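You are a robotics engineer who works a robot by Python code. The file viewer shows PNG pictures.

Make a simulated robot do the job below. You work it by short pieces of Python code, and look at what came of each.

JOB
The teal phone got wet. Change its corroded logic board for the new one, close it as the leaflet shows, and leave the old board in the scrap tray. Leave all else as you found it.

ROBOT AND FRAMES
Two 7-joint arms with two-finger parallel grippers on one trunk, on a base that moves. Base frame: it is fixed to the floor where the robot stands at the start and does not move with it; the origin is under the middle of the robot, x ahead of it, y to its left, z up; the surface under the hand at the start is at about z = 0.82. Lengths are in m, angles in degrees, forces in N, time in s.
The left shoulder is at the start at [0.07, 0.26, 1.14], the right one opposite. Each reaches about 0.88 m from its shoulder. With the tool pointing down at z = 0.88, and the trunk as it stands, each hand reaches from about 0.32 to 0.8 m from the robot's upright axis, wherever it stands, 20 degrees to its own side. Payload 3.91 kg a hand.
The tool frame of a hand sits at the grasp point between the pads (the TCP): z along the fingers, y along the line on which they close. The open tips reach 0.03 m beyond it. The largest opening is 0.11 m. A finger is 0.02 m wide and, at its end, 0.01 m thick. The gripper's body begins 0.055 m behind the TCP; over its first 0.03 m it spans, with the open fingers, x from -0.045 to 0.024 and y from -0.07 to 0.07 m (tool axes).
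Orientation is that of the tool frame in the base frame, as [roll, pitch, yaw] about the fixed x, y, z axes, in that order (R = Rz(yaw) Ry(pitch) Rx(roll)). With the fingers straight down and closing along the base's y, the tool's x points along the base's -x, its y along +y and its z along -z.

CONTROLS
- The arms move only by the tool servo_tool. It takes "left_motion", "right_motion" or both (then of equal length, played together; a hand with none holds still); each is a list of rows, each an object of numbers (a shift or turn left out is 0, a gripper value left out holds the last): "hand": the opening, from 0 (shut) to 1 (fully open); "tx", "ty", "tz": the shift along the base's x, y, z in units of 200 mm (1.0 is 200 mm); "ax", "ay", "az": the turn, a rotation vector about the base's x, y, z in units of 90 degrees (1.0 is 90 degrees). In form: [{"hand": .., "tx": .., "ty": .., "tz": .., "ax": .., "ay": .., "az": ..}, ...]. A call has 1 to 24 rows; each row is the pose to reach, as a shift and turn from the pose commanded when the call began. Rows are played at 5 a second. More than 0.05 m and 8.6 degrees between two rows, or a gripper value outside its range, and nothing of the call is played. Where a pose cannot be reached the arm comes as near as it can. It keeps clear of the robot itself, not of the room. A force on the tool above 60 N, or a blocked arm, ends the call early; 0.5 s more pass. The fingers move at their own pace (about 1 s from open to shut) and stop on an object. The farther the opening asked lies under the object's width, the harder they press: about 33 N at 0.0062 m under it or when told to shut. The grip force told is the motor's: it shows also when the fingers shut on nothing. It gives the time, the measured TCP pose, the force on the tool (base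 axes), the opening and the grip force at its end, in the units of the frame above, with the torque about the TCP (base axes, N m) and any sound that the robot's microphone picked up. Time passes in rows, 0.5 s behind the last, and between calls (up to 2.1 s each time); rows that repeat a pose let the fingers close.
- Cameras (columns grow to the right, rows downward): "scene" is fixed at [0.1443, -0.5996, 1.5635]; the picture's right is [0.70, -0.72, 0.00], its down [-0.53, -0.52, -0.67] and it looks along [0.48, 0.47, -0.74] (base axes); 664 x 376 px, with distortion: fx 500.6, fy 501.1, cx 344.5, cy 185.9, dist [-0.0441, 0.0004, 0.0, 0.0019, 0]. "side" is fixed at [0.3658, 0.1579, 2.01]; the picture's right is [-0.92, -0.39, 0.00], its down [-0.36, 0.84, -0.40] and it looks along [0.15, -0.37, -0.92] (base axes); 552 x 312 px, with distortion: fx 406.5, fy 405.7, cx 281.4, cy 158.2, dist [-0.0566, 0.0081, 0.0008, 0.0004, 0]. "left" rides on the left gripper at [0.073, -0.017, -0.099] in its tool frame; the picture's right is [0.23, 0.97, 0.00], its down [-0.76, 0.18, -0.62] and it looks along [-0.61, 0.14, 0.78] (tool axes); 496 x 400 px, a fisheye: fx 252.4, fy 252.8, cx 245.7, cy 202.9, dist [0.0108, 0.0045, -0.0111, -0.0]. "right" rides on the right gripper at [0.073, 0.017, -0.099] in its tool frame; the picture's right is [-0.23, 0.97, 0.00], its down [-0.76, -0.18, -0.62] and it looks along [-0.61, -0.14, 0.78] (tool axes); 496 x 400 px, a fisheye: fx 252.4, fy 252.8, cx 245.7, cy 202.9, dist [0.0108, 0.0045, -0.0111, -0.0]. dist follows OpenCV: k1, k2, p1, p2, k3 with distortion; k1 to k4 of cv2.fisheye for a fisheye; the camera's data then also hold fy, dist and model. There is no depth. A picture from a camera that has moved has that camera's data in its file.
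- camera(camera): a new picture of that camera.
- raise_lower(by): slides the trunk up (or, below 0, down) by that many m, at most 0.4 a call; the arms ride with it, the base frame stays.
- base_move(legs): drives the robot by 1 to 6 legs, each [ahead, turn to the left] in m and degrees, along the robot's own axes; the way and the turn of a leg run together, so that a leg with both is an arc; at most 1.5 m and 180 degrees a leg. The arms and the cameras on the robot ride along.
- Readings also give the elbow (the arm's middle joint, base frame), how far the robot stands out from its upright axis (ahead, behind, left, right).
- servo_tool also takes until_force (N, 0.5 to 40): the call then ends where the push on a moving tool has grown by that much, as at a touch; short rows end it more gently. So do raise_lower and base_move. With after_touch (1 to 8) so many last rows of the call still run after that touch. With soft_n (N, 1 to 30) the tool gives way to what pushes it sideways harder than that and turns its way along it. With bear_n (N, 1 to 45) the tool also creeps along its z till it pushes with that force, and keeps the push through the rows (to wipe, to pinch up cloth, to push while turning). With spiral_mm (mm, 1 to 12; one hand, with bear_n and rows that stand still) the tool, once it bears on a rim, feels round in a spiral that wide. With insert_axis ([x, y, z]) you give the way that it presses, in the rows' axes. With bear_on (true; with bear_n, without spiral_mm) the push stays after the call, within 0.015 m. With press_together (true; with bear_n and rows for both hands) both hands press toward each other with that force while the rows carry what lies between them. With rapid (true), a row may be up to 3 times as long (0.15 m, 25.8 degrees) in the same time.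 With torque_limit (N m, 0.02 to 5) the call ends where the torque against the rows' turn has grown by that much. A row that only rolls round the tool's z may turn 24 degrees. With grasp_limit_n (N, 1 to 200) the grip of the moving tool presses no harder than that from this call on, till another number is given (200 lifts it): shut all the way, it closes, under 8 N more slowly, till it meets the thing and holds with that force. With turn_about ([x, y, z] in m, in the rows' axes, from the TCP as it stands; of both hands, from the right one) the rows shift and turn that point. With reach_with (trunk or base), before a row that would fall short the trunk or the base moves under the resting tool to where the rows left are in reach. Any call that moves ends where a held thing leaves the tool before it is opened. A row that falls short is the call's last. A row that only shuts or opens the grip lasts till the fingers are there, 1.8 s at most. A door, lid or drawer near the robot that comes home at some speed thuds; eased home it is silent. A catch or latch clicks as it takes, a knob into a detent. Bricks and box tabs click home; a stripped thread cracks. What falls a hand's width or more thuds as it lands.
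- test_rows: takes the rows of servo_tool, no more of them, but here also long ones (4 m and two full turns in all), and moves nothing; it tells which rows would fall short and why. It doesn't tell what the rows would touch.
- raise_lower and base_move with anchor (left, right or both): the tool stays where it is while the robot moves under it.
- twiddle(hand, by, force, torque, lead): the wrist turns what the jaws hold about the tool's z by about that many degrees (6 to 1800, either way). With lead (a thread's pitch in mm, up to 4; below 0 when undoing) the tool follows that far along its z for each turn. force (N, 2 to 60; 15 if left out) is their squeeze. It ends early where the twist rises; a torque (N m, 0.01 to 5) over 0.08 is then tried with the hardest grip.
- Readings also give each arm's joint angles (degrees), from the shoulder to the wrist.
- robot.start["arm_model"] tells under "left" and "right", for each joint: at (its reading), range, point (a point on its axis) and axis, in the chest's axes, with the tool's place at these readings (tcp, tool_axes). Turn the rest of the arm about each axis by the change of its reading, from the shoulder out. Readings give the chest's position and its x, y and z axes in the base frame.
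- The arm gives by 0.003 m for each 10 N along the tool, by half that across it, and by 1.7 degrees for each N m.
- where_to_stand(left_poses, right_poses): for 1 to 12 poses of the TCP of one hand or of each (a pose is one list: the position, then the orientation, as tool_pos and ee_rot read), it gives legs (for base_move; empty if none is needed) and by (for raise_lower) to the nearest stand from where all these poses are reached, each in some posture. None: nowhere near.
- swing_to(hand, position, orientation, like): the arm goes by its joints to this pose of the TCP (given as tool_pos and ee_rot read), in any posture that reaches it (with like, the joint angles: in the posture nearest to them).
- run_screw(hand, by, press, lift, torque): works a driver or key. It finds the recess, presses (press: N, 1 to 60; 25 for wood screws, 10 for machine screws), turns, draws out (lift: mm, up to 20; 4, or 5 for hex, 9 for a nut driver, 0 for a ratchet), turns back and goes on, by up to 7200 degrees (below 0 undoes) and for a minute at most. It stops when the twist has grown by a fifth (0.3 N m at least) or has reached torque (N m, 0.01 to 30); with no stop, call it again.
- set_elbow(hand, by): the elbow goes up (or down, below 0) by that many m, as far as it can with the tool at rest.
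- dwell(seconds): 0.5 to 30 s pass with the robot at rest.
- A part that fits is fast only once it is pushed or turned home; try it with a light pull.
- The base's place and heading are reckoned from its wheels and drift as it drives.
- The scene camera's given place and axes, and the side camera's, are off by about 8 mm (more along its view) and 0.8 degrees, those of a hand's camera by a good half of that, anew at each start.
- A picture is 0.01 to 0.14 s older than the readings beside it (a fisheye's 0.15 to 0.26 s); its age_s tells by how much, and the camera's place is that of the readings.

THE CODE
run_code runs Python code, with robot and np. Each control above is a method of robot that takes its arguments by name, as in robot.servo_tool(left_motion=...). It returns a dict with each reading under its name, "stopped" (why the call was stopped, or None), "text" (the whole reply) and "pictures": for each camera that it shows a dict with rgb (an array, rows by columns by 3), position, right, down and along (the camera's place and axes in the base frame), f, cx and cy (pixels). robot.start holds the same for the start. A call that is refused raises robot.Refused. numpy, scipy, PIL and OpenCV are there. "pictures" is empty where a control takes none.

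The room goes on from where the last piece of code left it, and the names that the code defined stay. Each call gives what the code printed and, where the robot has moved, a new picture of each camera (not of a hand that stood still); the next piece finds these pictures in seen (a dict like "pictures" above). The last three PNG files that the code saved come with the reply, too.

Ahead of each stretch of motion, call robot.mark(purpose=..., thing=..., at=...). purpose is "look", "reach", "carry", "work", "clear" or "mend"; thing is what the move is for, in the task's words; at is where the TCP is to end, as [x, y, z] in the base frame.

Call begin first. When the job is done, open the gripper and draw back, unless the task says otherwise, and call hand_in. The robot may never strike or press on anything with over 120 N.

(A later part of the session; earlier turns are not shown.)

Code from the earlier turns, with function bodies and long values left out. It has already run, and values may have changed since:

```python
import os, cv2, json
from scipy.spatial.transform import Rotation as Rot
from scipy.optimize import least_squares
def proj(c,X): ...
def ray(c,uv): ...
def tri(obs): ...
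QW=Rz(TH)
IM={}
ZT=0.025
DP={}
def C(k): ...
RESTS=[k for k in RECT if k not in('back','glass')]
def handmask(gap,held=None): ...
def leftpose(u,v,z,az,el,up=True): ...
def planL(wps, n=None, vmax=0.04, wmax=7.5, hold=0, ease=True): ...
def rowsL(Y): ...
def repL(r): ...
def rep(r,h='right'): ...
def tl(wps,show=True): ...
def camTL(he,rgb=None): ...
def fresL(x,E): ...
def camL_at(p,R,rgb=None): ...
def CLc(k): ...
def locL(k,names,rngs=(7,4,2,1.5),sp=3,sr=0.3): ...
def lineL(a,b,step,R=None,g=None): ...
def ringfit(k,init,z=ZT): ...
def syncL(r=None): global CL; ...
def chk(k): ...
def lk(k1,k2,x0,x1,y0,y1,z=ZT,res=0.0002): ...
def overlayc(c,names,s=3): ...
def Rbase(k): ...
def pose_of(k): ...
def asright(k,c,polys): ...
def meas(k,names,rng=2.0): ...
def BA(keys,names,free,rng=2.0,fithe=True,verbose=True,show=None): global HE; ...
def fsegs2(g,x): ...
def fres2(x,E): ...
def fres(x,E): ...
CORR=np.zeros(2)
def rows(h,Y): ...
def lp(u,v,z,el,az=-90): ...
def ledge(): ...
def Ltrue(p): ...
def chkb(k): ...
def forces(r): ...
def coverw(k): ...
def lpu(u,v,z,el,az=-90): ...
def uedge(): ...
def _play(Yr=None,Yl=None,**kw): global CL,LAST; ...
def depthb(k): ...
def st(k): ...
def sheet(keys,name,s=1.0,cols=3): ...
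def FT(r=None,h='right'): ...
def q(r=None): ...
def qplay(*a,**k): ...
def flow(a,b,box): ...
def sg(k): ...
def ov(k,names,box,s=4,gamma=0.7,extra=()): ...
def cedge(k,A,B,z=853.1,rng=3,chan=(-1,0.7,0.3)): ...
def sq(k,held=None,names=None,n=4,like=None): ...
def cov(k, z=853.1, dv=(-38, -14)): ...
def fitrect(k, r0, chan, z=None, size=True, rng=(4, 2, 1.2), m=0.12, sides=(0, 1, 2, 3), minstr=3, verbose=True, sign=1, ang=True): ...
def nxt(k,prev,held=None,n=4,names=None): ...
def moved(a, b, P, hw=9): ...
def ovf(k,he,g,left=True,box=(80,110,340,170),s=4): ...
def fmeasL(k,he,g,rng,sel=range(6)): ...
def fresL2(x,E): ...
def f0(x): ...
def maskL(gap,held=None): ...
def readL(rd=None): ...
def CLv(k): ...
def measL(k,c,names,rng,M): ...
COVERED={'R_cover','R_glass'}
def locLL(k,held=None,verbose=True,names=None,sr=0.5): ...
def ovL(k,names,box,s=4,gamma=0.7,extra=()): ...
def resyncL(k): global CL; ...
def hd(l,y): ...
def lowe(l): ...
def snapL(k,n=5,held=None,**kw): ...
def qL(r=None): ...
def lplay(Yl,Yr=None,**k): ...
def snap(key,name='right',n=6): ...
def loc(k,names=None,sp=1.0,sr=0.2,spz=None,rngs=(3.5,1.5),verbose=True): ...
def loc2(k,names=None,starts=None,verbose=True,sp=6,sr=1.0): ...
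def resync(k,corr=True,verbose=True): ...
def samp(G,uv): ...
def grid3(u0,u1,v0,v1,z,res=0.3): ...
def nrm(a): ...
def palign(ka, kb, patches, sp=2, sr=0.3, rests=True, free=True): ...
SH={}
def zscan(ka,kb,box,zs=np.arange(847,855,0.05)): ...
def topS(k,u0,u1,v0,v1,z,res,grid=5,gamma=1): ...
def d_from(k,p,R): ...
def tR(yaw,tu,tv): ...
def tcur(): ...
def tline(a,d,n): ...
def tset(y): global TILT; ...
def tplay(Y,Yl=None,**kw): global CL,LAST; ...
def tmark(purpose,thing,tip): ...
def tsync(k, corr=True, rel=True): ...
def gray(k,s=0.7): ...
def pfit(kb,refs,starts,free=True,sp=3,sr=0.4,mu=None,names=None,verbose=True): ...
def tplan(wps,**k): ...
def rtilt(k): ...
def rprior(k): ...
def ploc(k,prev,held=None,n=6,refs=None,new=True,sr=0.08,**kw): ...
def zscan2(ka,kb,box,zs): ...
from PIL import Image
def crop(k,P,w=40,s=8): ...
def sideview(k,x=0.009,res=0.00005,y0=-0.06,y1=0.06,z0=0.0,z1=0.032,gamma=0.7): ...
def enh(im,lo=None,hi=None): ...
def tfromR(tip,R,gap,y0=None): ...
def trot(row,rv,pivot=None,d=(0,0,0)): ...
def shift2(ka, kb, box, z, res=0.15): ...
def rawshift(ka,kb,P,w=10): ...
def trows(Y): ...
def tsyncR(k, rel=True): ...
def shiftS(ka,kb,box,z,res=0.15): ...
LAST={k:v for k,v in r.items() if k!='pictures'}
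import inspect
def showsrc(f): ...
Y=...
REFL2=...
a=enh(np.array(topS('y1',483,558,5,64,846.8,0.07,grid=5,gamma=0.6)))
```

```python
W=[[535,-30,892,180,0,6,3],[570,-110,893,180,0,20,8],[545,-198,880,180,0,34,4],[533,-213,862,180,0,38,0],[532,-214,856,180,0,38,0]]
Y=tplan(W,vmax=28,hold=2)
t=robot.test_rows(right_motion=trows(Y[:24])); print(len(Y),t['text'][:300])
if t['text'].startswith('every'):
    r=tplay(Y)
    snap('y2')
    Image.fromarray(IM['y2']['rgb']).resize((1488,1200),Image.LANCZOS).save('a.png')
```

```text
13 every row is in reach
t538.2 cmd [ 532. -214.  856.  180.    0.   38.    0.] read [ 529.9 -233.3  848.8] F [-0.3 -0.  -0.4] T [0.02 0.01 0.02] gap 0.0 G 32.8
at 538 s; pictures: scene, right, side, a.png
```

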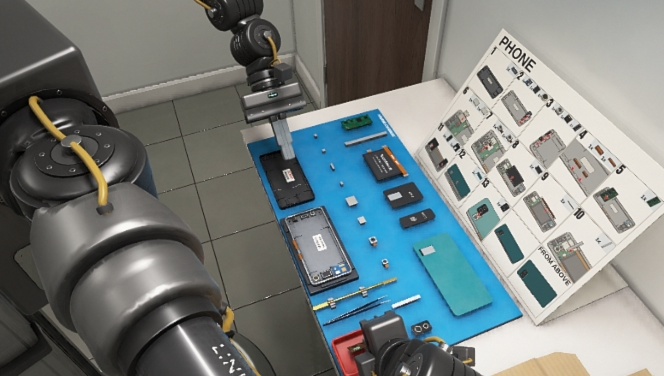

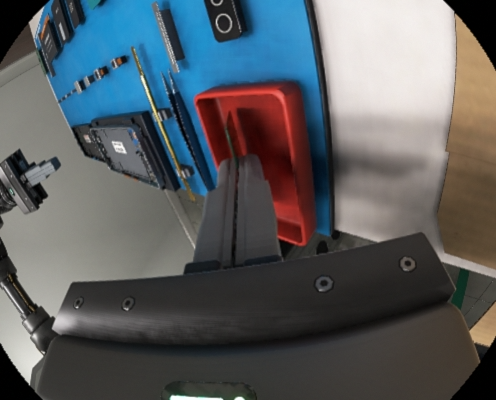

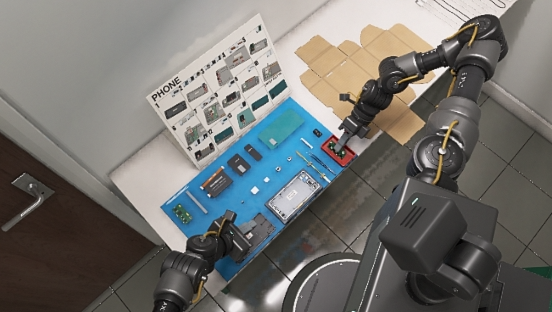

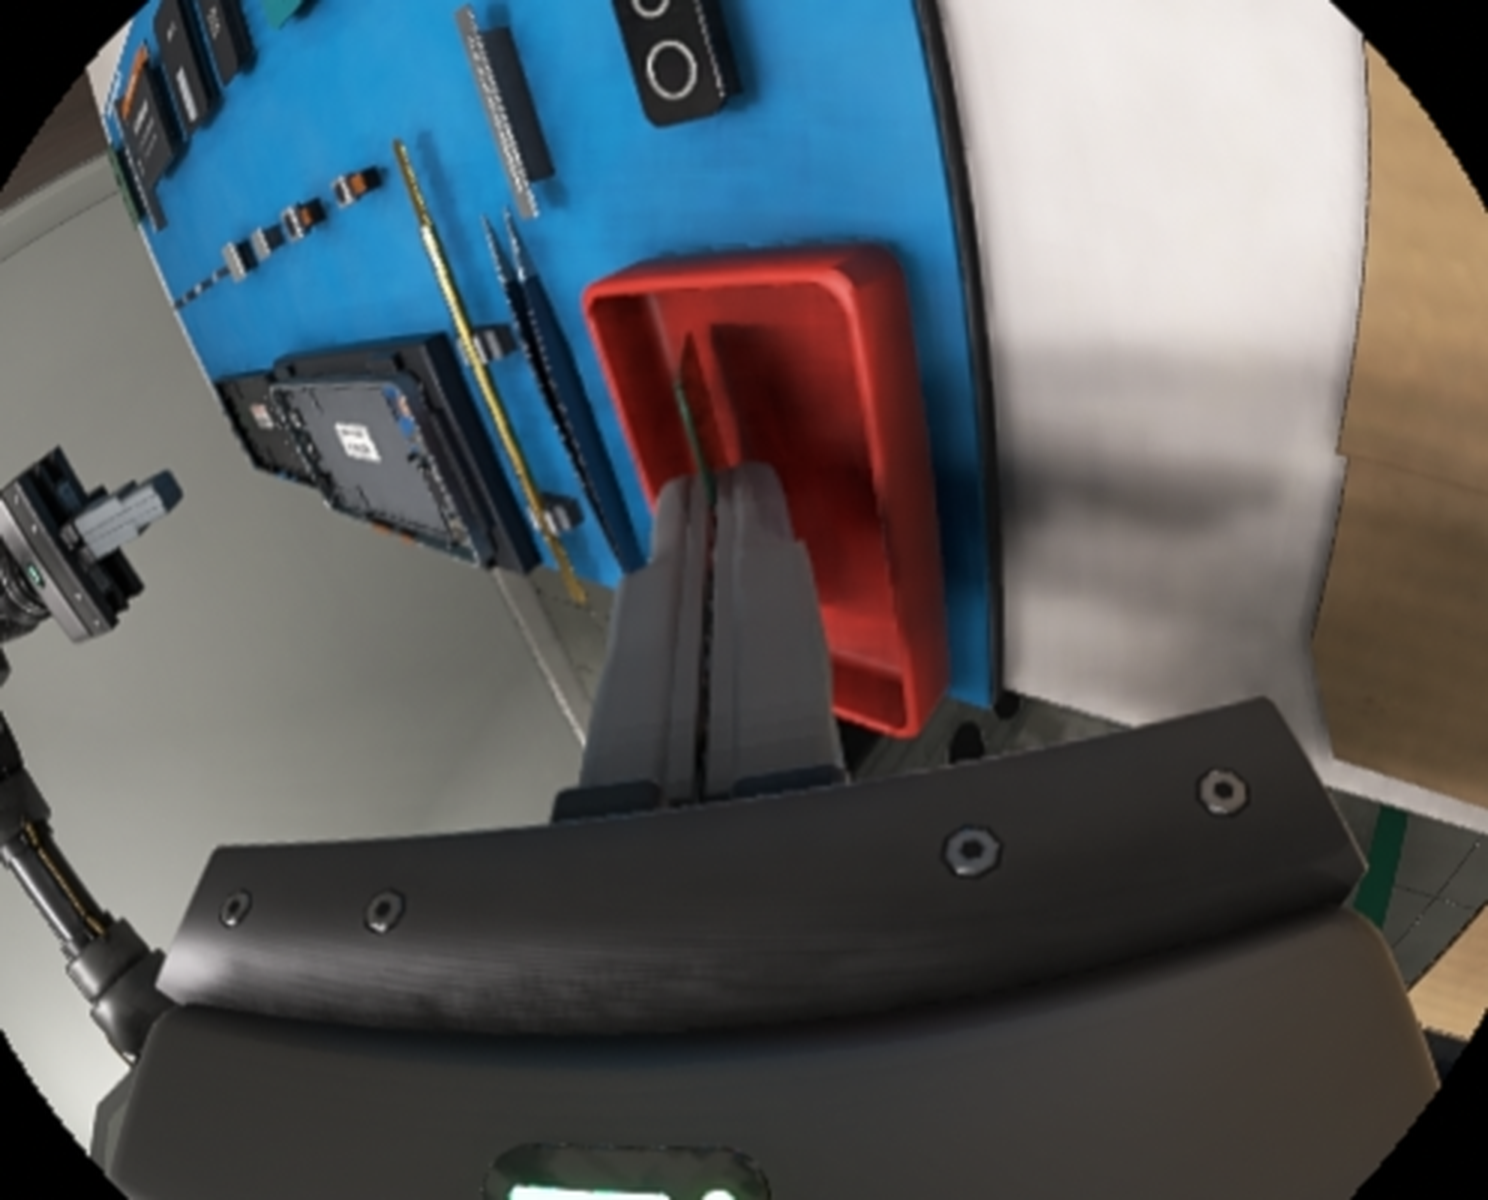

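```python
c=tcur()
Y=tline(c,[0,0,-1.5],5) if False else np.array([c+np.array([0,0.4*i,-1.5*i,0,0,0,0]) for i in range(1,7)])
r=tplay(Y,until_force=1.5)
snap('y3')
Image.fromarray(IM['y3']['rgb'][40:280,140:380]).resize((1200,1200),Image.LANCZOS).save('a.png')
```

```text
t539.5 cmd [ 532.  -211.6  847.   180.     0.    38.     0. ] read [ 530.8 -232.1  844.6] F [ 0.4 -0.   0.6] T [ 0.02 -0.02 -0.02] gap 0.0 G 32.5 
   > stopped in row 4 (right hand): the force on the tool changed by as much as was asked; the commanded pose now lies on the row's line, as far along as the tool got
STOPPED
at 539 s; pictures: scene, right, side, a.png
```

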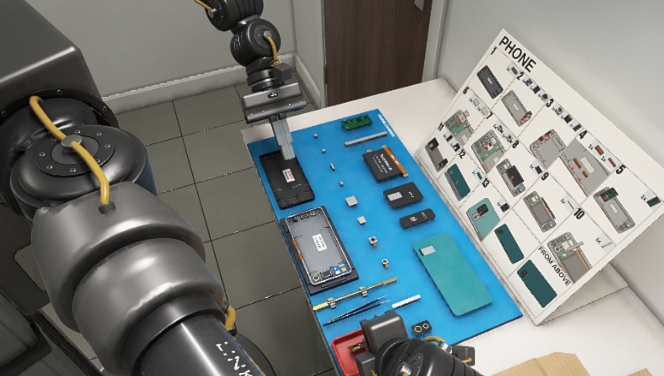

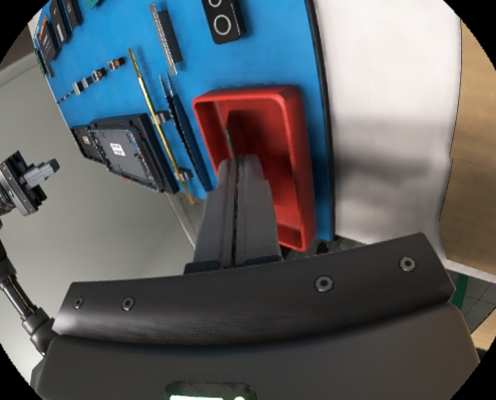

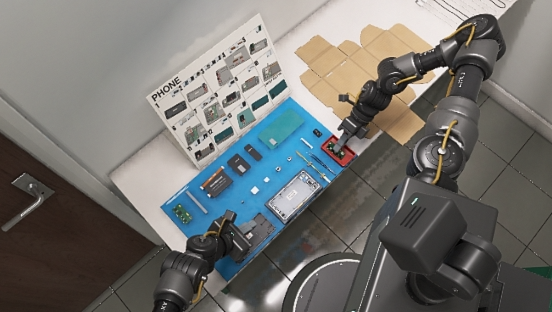

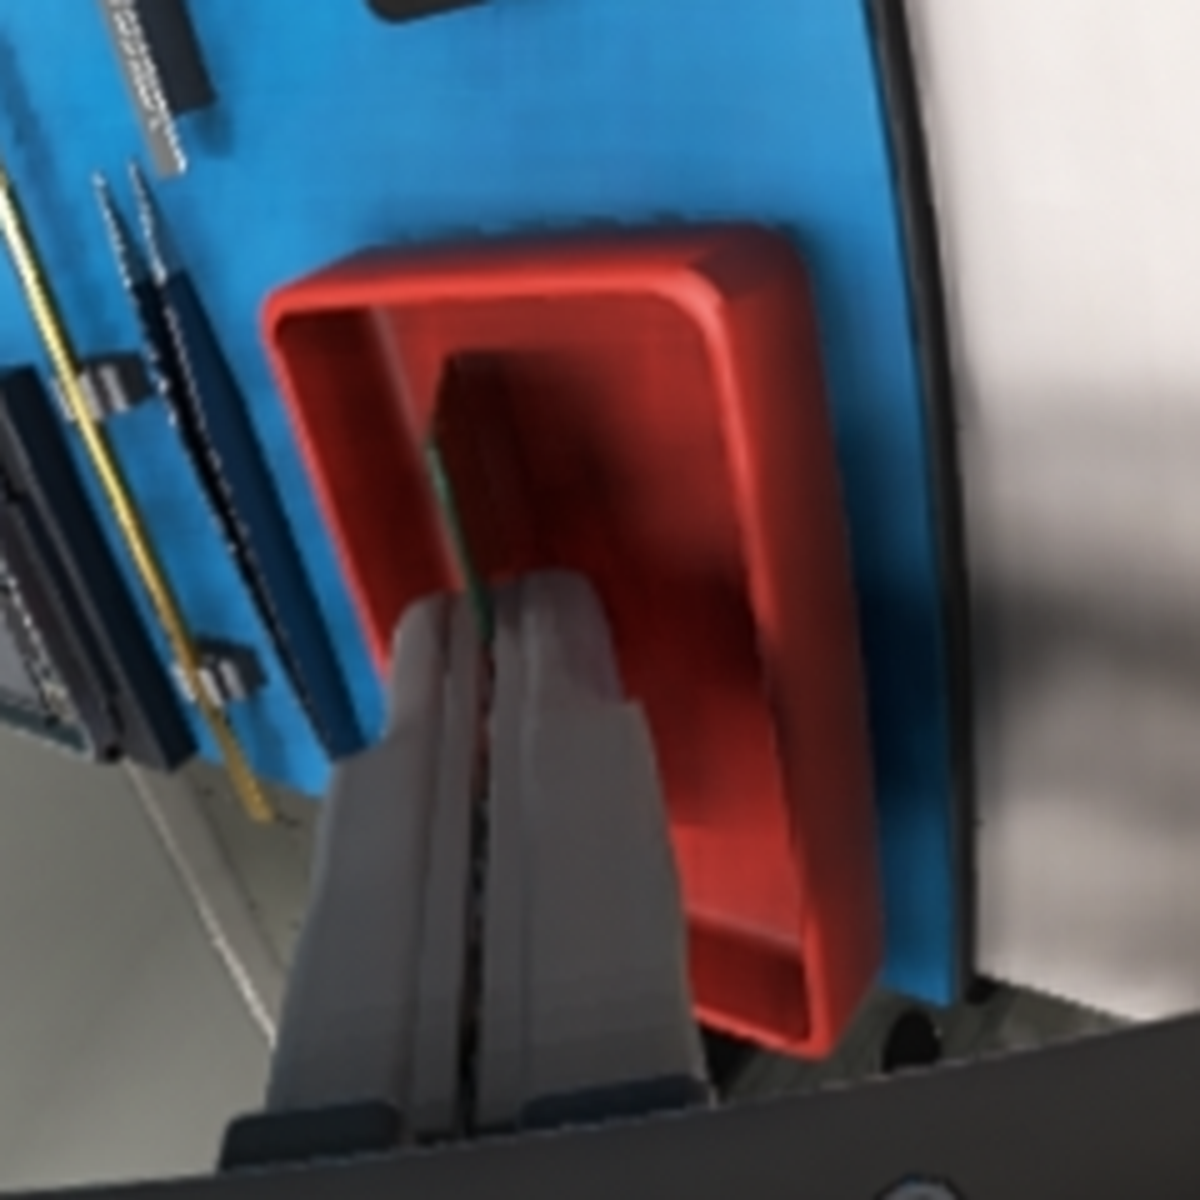

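```python
tset([532,-212.6,850.8,180,0,38,0])
print({k:LAST[k] for k in LAST if 'chest' in k or 'joint' in k or 'elbow' in k})
def tst(W,**k):
    Y=tplan(W,**k)
    idx=np.unique(np.linspace(0,len(Y)-1,min(24,len(Y))).round().astype(int))
    t=robot.test_rows(right_motion=trows(Y[idx])); return len(Y),t['text'][:420]
for tu,tv in [(0,0),(4,0),(0,-5),(4,-8),(0,-12),(4,-16)]:
    W=[[533,-224,866,180,8,38,0],[560,-205,895,180,10,30,3],[620,-60,905,180,25,12,0],[700,200,890,180,38,tu,tv],[714,265,865,180,38,tu,tv],[714,265,841,180,38,tu,tv]]
    print(tu,tv,tst(W,vmax=40))
```

```text
Traceback (most recent call last):
  File "code356", line 1, in <module>
    tset([532,-212.6,850.8,180,0,38,0])
    ~~~~^^^^^^^^^^^^^^^^^^^^^^^^^^^^^^^
  File "code207", line 29, in tset
    R=tR(y[3],y[5],y[6]); CMD['right']=[y[:3]/1000-R[:,2]*ZT,float(y[3]),float(y[4]/110)]; TILT=np.array([y[5],y[6],0.])
                                        ~~~~~^~~~~
TypeError: unsupported operand type(s) for /: 'list' and 'int'
at 539 s; pictures: none, as the robot has not moved
```

```python
tset(np.array([532,-212.6,850.8,180,0,38,0.]))
print({k:LAST[k] for k in LAST if 'chest' in k or 'joint' in k or 'elbow' in k})
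def tst(W,**k):
    Y=tplan(W,**k)
    idx=np.unique(np.linspace(0,len(Y)-1,min(24,len(Y))).round().astype(int))
    t=robot.test_rows(right_motion=trows(Y[idx])); return len(Y),t['text'][:420]
for tu,tv in [(0,0),(4,0),(0,-5),(4,-8),(0,-12),(4,-16)]:
    W=[[533,-224,866,180,8,38,0],[560,-205,895,180,10,30,3],[620,-60,905,180,25,12,0],[700,200,890,180,38,tu,tv],[714,265,865,180,38,tu,tv],[714,265,841,180,38,tu,tv]]
    print(tu,tv,tst(W,vmax=40))
```

```text
{'left_joint angles': [89.6, 15.0, -117.2, 101.4, -21.7, 15.0, -114.1], 'left_elbow': [0.5625, 0.3305, 1.2202], 'right_joint angles': [83.1, 98.1, -124.9, 124.1, -28.5, 8.2, -51.2], 'right_elbow': [0.158, -0.6389, 1.2292], "right joints allow a turn about the tool's z of": [220.0, -120.0], 'chest position': [0.1207, -0.0006, 1.2396], 'chest axes': [[1.0, -0.0002, -0.0001], [0.0002, 1.0, 0.0002], [0.0001, -0.0002, 1.0]]}
0 0 (17, 'every row is in reach')
4 0 (17, 'every row is in reach')
0 -5 (17, 'every row is in reach')
4 -8 (17, 'every row is in reach')
0 -12 (17, 'every row is in reach')
4 -16 (17, 'every row is in reach')
at 539 s; pictures: scene, side
```

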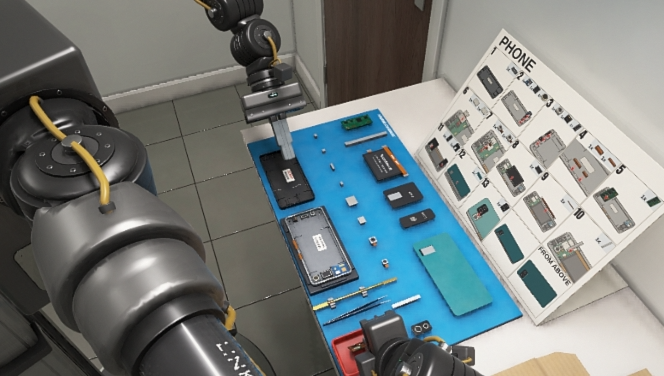

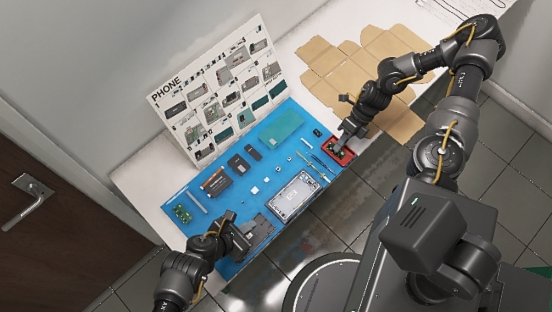

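```python
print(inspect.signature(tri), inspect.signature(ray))
sc_=seen['scene']; sd_=seen['side']
def rayb(c,px):
    K_=np.array([[c['f'],0,c['cx']],[0,c.get('fy',c['f']),c['cy']],[0,0,1.]])
    q=cv2.undistortPoints(np.array([[px]],float),K_,np.array(c['dist'],float))[0,0]
    d=np.array(c['right'])*q[0]+np.array(c['down'])*q[1]+np.array(c['along'])
    return np.array(c['position']),d/np.linalg.norm(d)
def tri2(a,b):
    A=np.zeros((3,3));B=np.zeros(3)
    for p,d in (a,b):
        M=np.eye(3)-np.outer(d,d);A+=M;B+=M@p
    return np.linalg.solve(A,B)
for pa,pb in [((502,29),(147,97)),((408,148),(196,169)),((356,122),(183,214))]:
    print(np.round(QW.T@tri2(rayb(sc_,pa),rayb(sd_,pb))*1000))
```

```text
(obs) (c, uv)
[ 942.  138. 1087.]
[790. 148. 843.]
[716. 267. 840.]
at 539 s; pictures: none, as the robot has not moved
```

```python
tmark('clear','the corroded old logic board in the scrap tray',[535,-222,872])
Y=np.array([[532,-212.6,851.2,180,7,38,0],[532,-213,851.5,180,8,38,0],[532,-215.5,853.5,180,8,38,0],[532,-218.5,856,180,8,38,0],[532,-222,859.5,180,8,38,0],[532.5,-225,864,180,8,38,0],[535,-225,873,180,8,37,0]])
r=tplay(Y,grasp_limit_n=200)
snap('y4',n=1)
Image.fromarray(IM['y4']['rgb'][40:280,140:380]).resize((960,960),Image.LANCZOS).save('a.png')
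```

```text
t541.5 cmd [ 535. -225.  873.  180.    8.   37.    0.] read [ 534.2 -243.7  867.1] F [0.2 0.6 0.6] T [-0.    0.01  0.01] gap 8.1 G 0.1
at 541 s; pictures: scene, right, side, a.png
```

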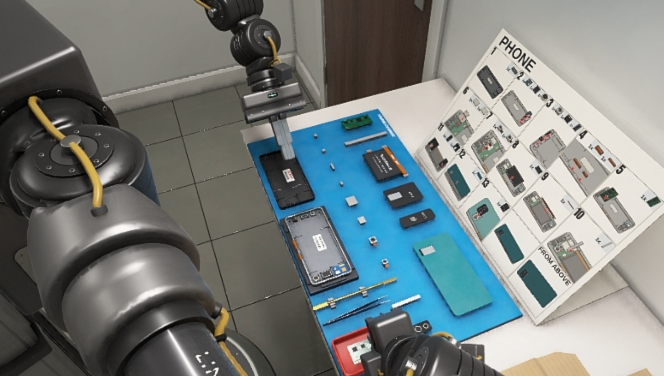

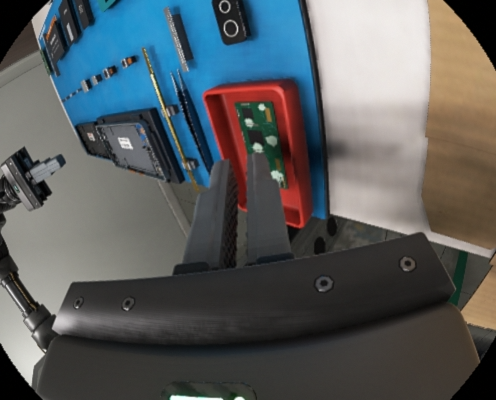

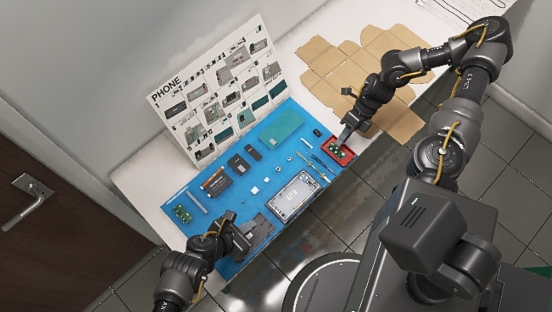

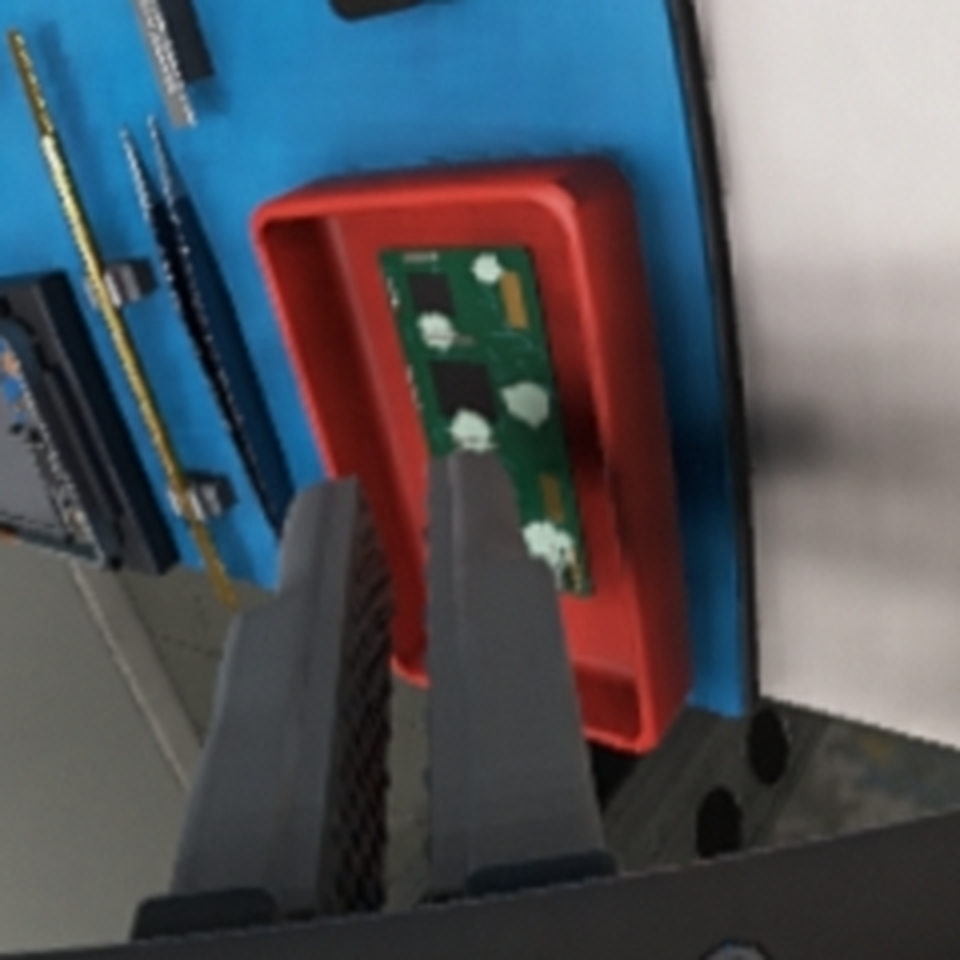

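```python
tmark('reach','the new logic board',[714,265,841.3])
W=[[565,-200,893,180,14,30,3],[625,-60,900,180,26,13,0],[700,200,885,180,38,1,0],[713,260,866,180,40,0,0],[714,265,853,180,40,0,0]]
Y=tplan(W,vmax=38,hold=2)
print(len(Y),robot.test_rows(right_motion=trows(Y[:24]))['text'][:200])
CORR[:]=0
r=tplay(Y)
snap('y5',n=8)
Image.fromarray(IM['y5']['rgb']).resize((1488,1200),Image.LANCZOS).save('a.png')
```

```text
19 every row is in reach
t545.4 cmd [714. 265. 853. 180.  40.   0.   0.] read [713.  265.7 852.1] F [0.1 0.2 0.1] T [-0.01 -0.03  0.  ] gap 39.9 G 0.1
at 545 s; pictures: scene, right, side, a.png
```

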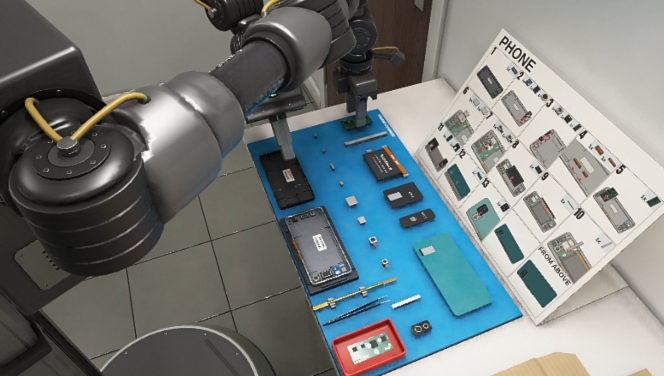

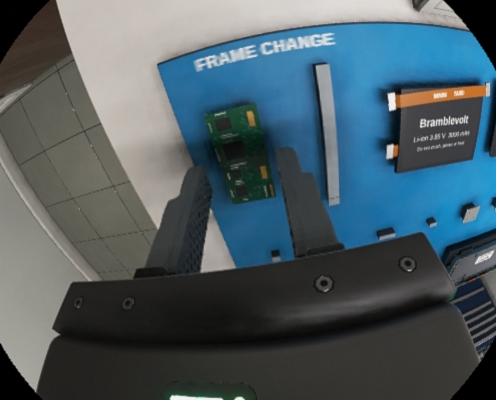

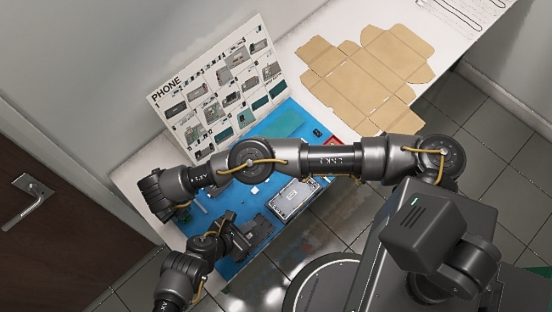

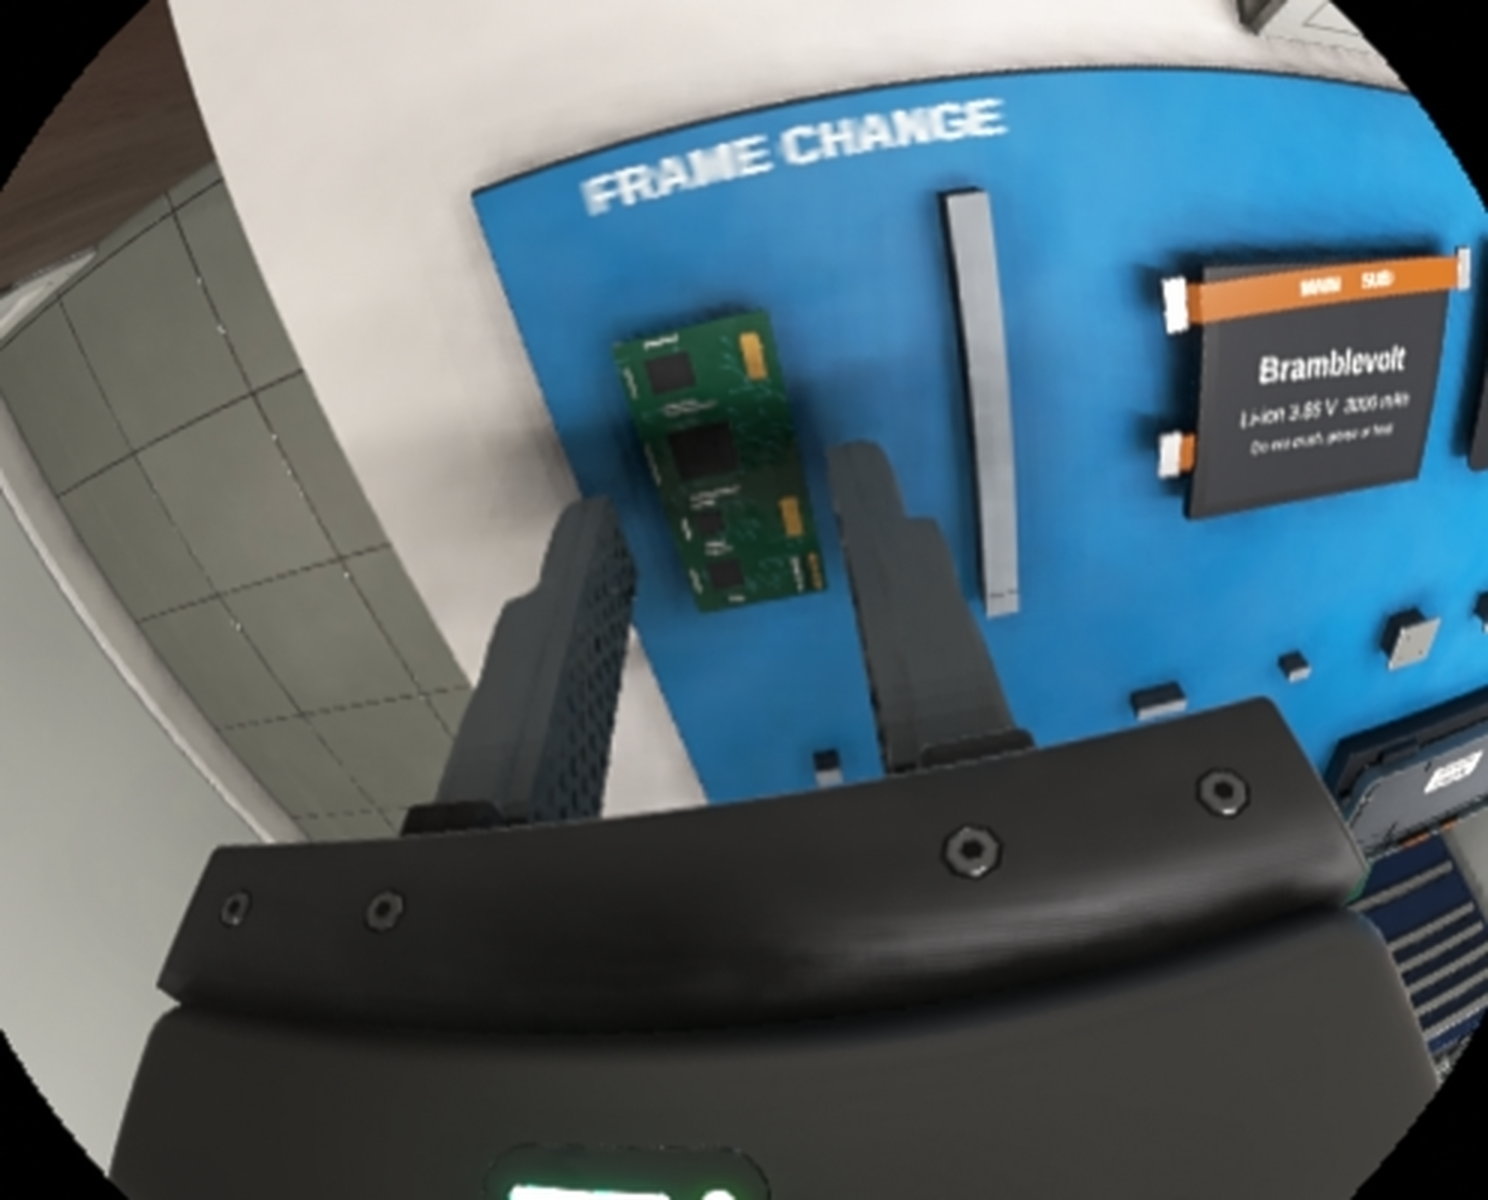

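```python
def relook(k,prev,refs,**kw): return ploc(k,prev,refs=refs,new=False,**kw)
ims=[np.array(topS(k,670,765,70,300,845.3,0.25,grid=10)) for k in ['v23','y5']]
Image.fromarray(np.vstack(ims)).save('b.png')
SREF5=[('v23',(690,735,95,155,845.3),1),('y1',(611,621,254,266,841),1)]
relook('y5','y1',SREF5)
a=np.array(topS('y5',672,756,240,290,842.2,0.08,grid=5,gamma=0.7))
Image.fromarray(a).save('a.png')
```

```text
y5 tip [708.02 250.91 846.81] rel [708.02 250.91] tilt [ 2.36  1.27 -1.54] rms 0.86 (16950) edges 0/0
at 545 s; pictures: b.png, a.png
```

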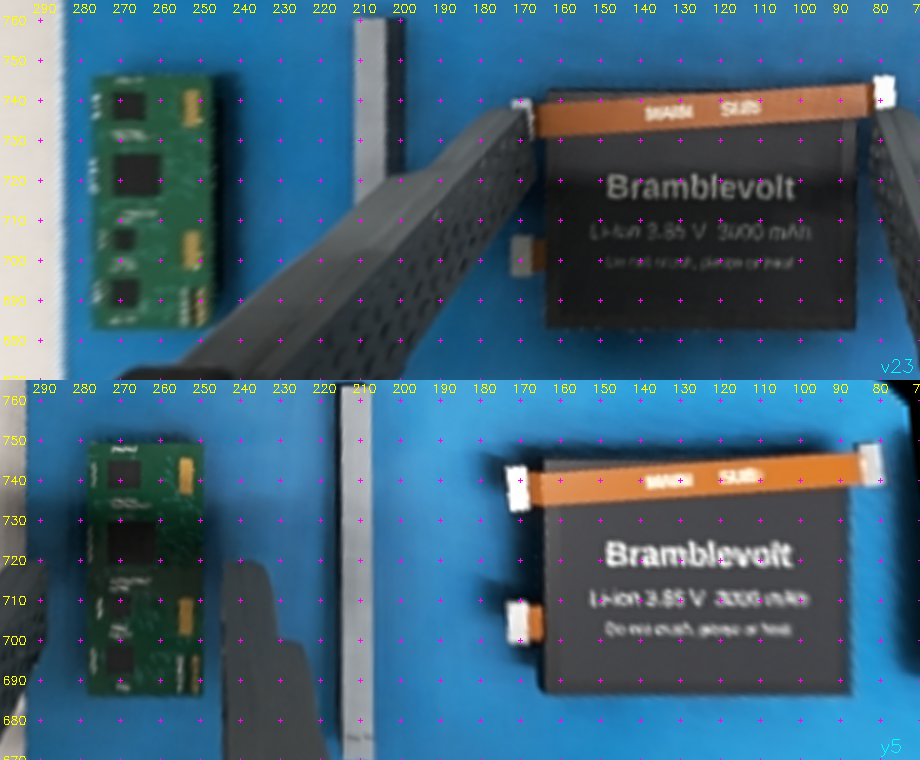

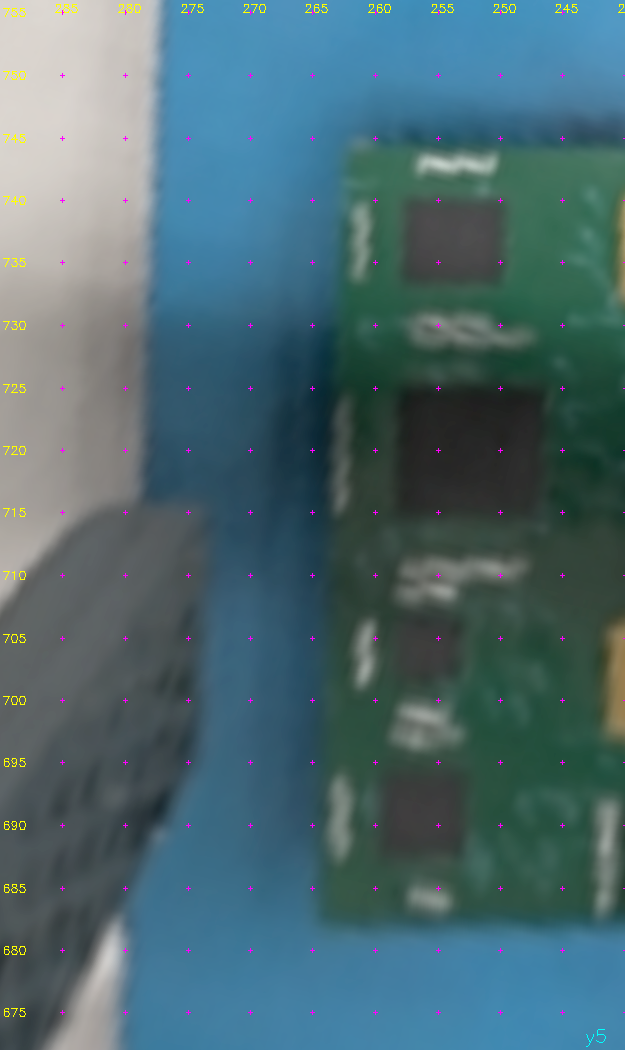

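```python
print(RESTS,COVERED)
DP['y5']=np.array([-3,0,-1,0,0,0.]); 
mu=np.r_[0,0,0,rprior('y5')] if np.ndim(rprior('y5'))==1 and len(rprior('y5'))==3 else None
print(mu)
for refs in [[('v23',(684,744,250,280,842.2),1)],[('v23',(684,744,250,280,842.2),1),('v23',(694,712,95,155,845.3),1),('v23',(730,746,100,150,845.6),1)],[('v22',(684,744,250,280,842.2),1),('v22',(694,712,95,155,845.3),1)]]:
    pfit('y5',refs,[np.r_[-3,0,-1,mu[3:]],np.r_[-1,1,-1,mu[3:]]],sr=0.08,mu=mu,names=['R_flex'])
a=np.array(topS('y5',672,756,195,290,842.2,0.1,grid=5,gamma=0.7))
Image.fromarray(a).save('a.png')
```

```text
['R_cover', 'R_low', 'R_up', 'R_batt', 'R_flex', 's4', 's3', 's2', 's1', 'R_brk', 'R_glass', 't3'] {'R_batt', 'R_glass', 'R_up', 'R_cover', 'R_low', 's1', 's3', 'R_brk', 's4', 's2'}
[ 0.          0.          0.          0.04685841 -0.56999634 -0.07999178]
   y5 tip [712.83 266.04 856.02] rel [712.83 266.04] tilt [ 0.15 -0.6  -0.34] rms 0.89 (11250) edges 17/52
   y5 tip [712.74 265.99 855.74] rel [712.74 265.99] tilt [ 0.32 -0.36 -0.4 ] rms 0.73 (23000) edges 24/53
   y5 tip [712.51 265.48 854.26] rel [712.51 265.48] tilt [-0.05 -0.54 -0.24] rms 0.77 (18000) edges 20/44
at 545 s; pictures: a.png
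```

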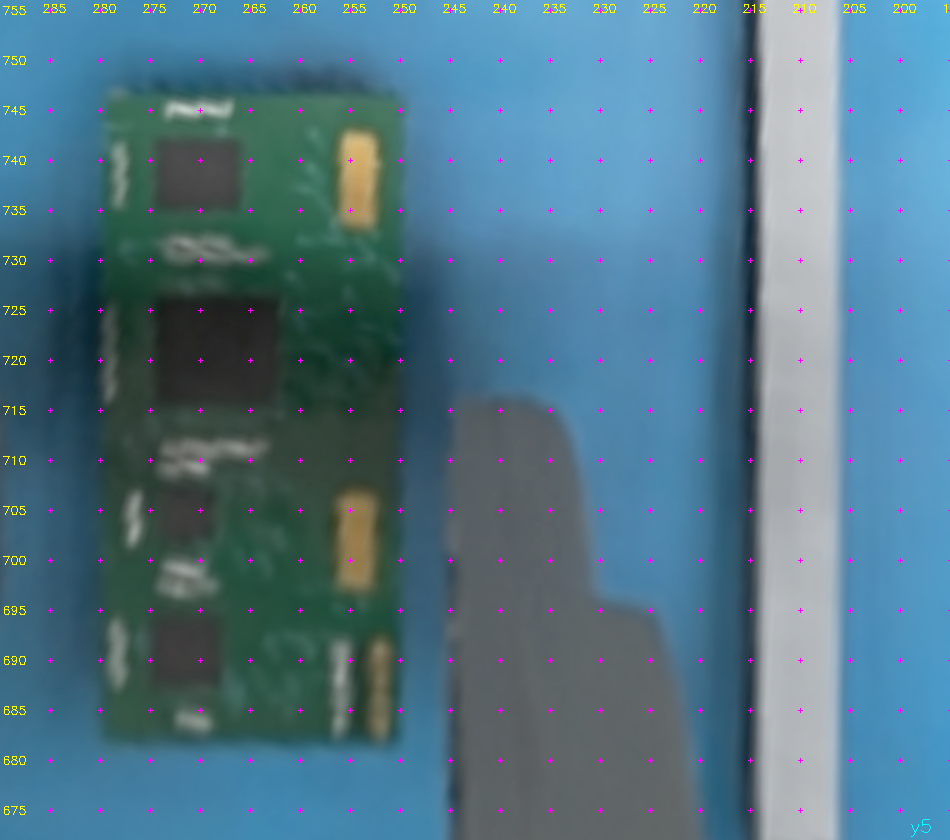

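```python
print(SH.get('x3'),SH.get('w5'),SH.get('y1'))
for k in ['x3','w5','x4']:
    pp,R=pose_of(k); print(k,((pp+R@[0,0,ZT])*1000).round(2),DP[k].round(2))
a=np.array(topS('x3',483,559,10,54,848.3,0.08,grid=5,gamma=0.7))
b=np.array(topS('y5',483+193.2,559+193.2,10+233.6,54+233.6,842.2,0.08,grid=5,gamma=0.7))
c=np.array(topS('w5',483,559,10,54,848.3,0.08,grid=5,gamma=0.7))
h=min(a.shape[0],b.shape[0]);Image.fromarray(np.hstack([a[:h],b[:h],c[:h]])).save('a.png')
```

```text
[-0.0730657   1.05583538] [0.50567573 0.40964851] [0.08798783 0.82538878]
x3 [520.66  39.99 851.76] [-0.87  1.3  -0.24 -0.25 -0.07  0.16]
w5 [506.63  33.79 849.28] [ 0.15  0.8  -1.22 -0.02  0.06  0.15]
x4 [521.57  42.35 847.42] [-0.3  -0.07  0.33 -0.4  -0.17  0.05]
at 545 s; pictures: a.png
```

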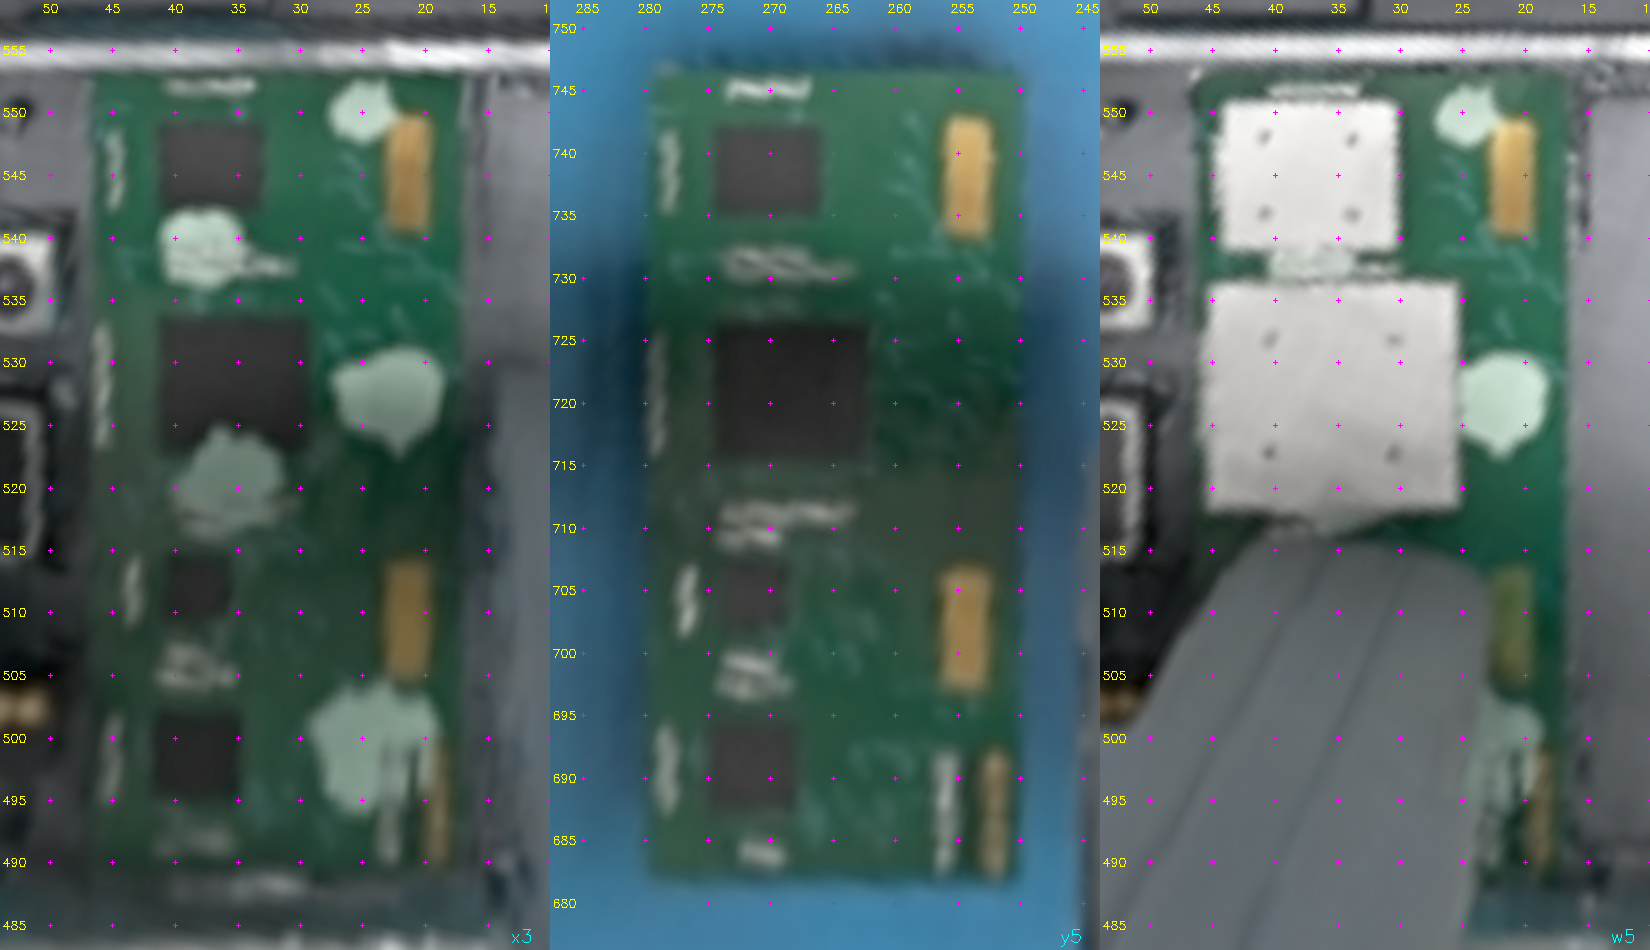

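```python
def tipof(k):
    pp,R=pose_of(k); return (pp+R@[0,0,ZT])*1000,R
def ofit(k,refs,Pc,t0,rv0=(0,0,0),st=(5,5,5),sr=(0.15,0.15,3),mut=None,mask=True,verbose=True,sigs=((2.0,0.8),(1.1,0.5),(0.7,0.35)),gap=None):
    """pose of an object (ref patches in ref pictures' phone frame, centre Pc) in picture k; returns centre (W mm), rotvec deg"""
    Pc=np.array(Pc,float); c=C(k); M=handmask(IM[k]['read']['right_finger_gap'] if gap is None else gap,None)
    x=np.r_[t0,rv0].astype(float); mu=x.copy() if mut is None else np.r_[mut,rv0]
    def tf(P,x): return (Rot.from_rotvec(np.radians(x[3:6])).apply(P*1000-Pc)+x[:3])/1000
    for sig,res in sigs:
        PP=[];Ta=[]
        for ka,p_,*st_ in refs:
            P=grid3(*p_,res)[0]; uv=proj(c,tf(P,x)); ok=(uv[:,0]>6)&(uv[:,0]<490)&(uv[:,1]>6)&(uv[:,1]<394)
            if mask: ok[ok]=~M[uv[ok,1].round().astype(int),uv[ok,0].round().astype(int)]
            if ok.sum()*res**2<12: continue
            P=P[ok]; sh=np.zeros(2) if st_ else SH.get(ka,np.zeros(2))
            PP.append(P); Ta.append(nrm(samp(gray(ka,sig),proj(C(ka),P+np.r_[sh,0]/1000))))
        Gb=gray(k,sig)
        def f(x): return np.r_[np.concatenate([(nrm(samp(Gb,proj(c,tf(P,x))))-T)*(res/0.6)*(sig/0.7)**0.5 for P,T in zip(PP,Ta)]),(x-mu)/np.r_[st,sr]]
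        def J(x):
            f0=f(x); return np.stack([(f(x+h*e)-f0)/h for e,h in zip(np.eye(6),[.05,.05,.05,.05,.05,.05])],1)
        s=least_squares(f,x,jac=J,loss='soft_l1',max_nfev=20); x=s.x
    n=sum(len(P) for P in PP); rms=np.sqrt(np.mean(s.fun[:n]**2))/(res/0.6)/(sig/0.7)**0.5
    tip,R=tipof(k)
    if verbose: print('  ',k,'obj',x[:3].round(2),'rot',x[3:].round(2),'obj-tip',(x[:3]-tip).round(2),'tool',(R.T@(x[:3]-tip)).round(2),'rms %.2f n %d/%d'%(rms,n,len(PP)))
    return x
BRD=[('x3',(543,553,31,46.3,848.3)),('x3',(538,546,17.5,26,848.3)),('x3',(526,535,28.5,46.3,848.3)),('x3',(504,515,32,46,848.3)),('x3',(505,516,17.5,26,848.3)),('x3',(490,503,31,46,848.3)),('x3',(489.5,493,17.5,26,848.3))]
BC=(521.2,31.7,848.3)
x=ofit('y5',BRD,BC,(714.4,265.2,842.2))
x=ofit('y5',BRD,BC,(714.4,265.2,842.2),sr=(1,1,3))
# old board, as it lay latched, against x3
BRDo=[('x3',(538,553,17.5,29,848.3)),('x3',(521,533,17.5,24.5,848.3)),('x3',(551.6,553,31,43,848.3))]
for k in ['w5','w4','w3','w0']:
    if k in IM and k in DP:
        x=ofit(k,BRDo,BC,np.r_[np.array(BC[:2])+SH.get(k,np.zeros(2)),848.3],st=(3,3,0.01),sr=(.01,.01,0.3)); print(k,(x[:2]-SH.get(k,np.zeros(2))).round(2))
```

```text
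y5 obj [714.46 264.64 843.37] rot [ 0.07 -0.1   0.06] obj-tip [  1.95  -0.84 -10.89] tool [ 1.85  0.83 10.91] rms 0.52 n 7141/7
   y5 obj [714.6  264.57 843.67] rot [ 0.77 -0.53 -0.04] obj-tip [  2.1   -0.91 -10.59] tool [ 2.    0.89 10.61] rms 0.52 n 7141/7
   w5 obj [521.32  31.86 848.3 ] rot [-0.   0.  -0.3] obj-tip [14.69 -1.93 -0.98] tool [14.8  -0.61  0.97] rms 0.26 n 2259/3
w5 [520.81  31.45]
   w4 obj [520.4   31.79 848.3 ] rot [-0.    0.   -0.21] obj-tip [-2.7   0.06 -3.11] tool [-1.68 -0.02  3.76] rms 0.65 n 1862/3
w4 [520.51  31.56]
   w3 obj [520.74  32.13 848.3 ] rot [-0.   -0.   -0.15] obj-tip [-1.78 -3.17 -3.02] tool [-0.82  3.17  3.41] rms 0.61 n 1559/2
w3 [520.74  31.63]
   w0 obj [521.16  31.75 848.3 ] rot [-0.   -0.   -0.17] obj-tip [-3.12 -2.32 -6.42] tool [-1.31  2.26  7.04] rms 0.60 n 1559/2
w0 [520.78  31.54]
at 545 s; pictures: none, as the robot has not moved
```

```python
c=tcur()
tg=c+np.array([1.9,-0.85,-11.0,0,-4,0,0])
Y=np.array([c+(tg-c)*np.array([a,a,b,1,1,1,1]) for a,b in [(0.7,0.35),(1,0.65),(1,0.88),(1,1),(1,1),(1,1)]])
r=tplay(Y)
def quick(k,prev,n=8,held=None):
    "new picture, pose from the readings' change since prev"
    snap(k,n=n); IM[k]['held']=held
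    tp,_=tipof(prev); rp=QW.T@np.array(IM[prev]['read']['right_tool_pos'])*1000; rk=QW.T@np.array(IM[k]['read']['right_tool_pos'])*1000
    pp,_=pose_of(prev)
    DP[k]=np.r_[pp*1000+rk-rp-IM[k]['cmd'][0]*1000,rprior(k)]
    print('  ',k,'tip by reading',tipof(k)[0].round(2),'tilt',DP[k][3:].round(2))
quick('y6','y5')
x=ofit('y6',BRD,BC,(714.46,264.64,843.37))
```

```text
t546.7 cmd [715.9 264.2 842.  180.   36.    0.    0. ] read [715.4 263.5 842.9] F [ 0.1  0.3 -0.1] T [-0.    0.01 -0.03] gap 36.1 G 0.1 
   y6 tip by reading [714.87 263.26 845.06] tilt [ 0.05 -0.57 -0.08]
   y6 obj [715.59 264.31 846.09] rot [ 0.12 -0.04  0.13] obj-tip [0.72 1.05 1.03] tool [ 0.72 -1.05 -1.02] rms 0.66 n 7133/7
at 547 s; pictures: scene, right, side
```

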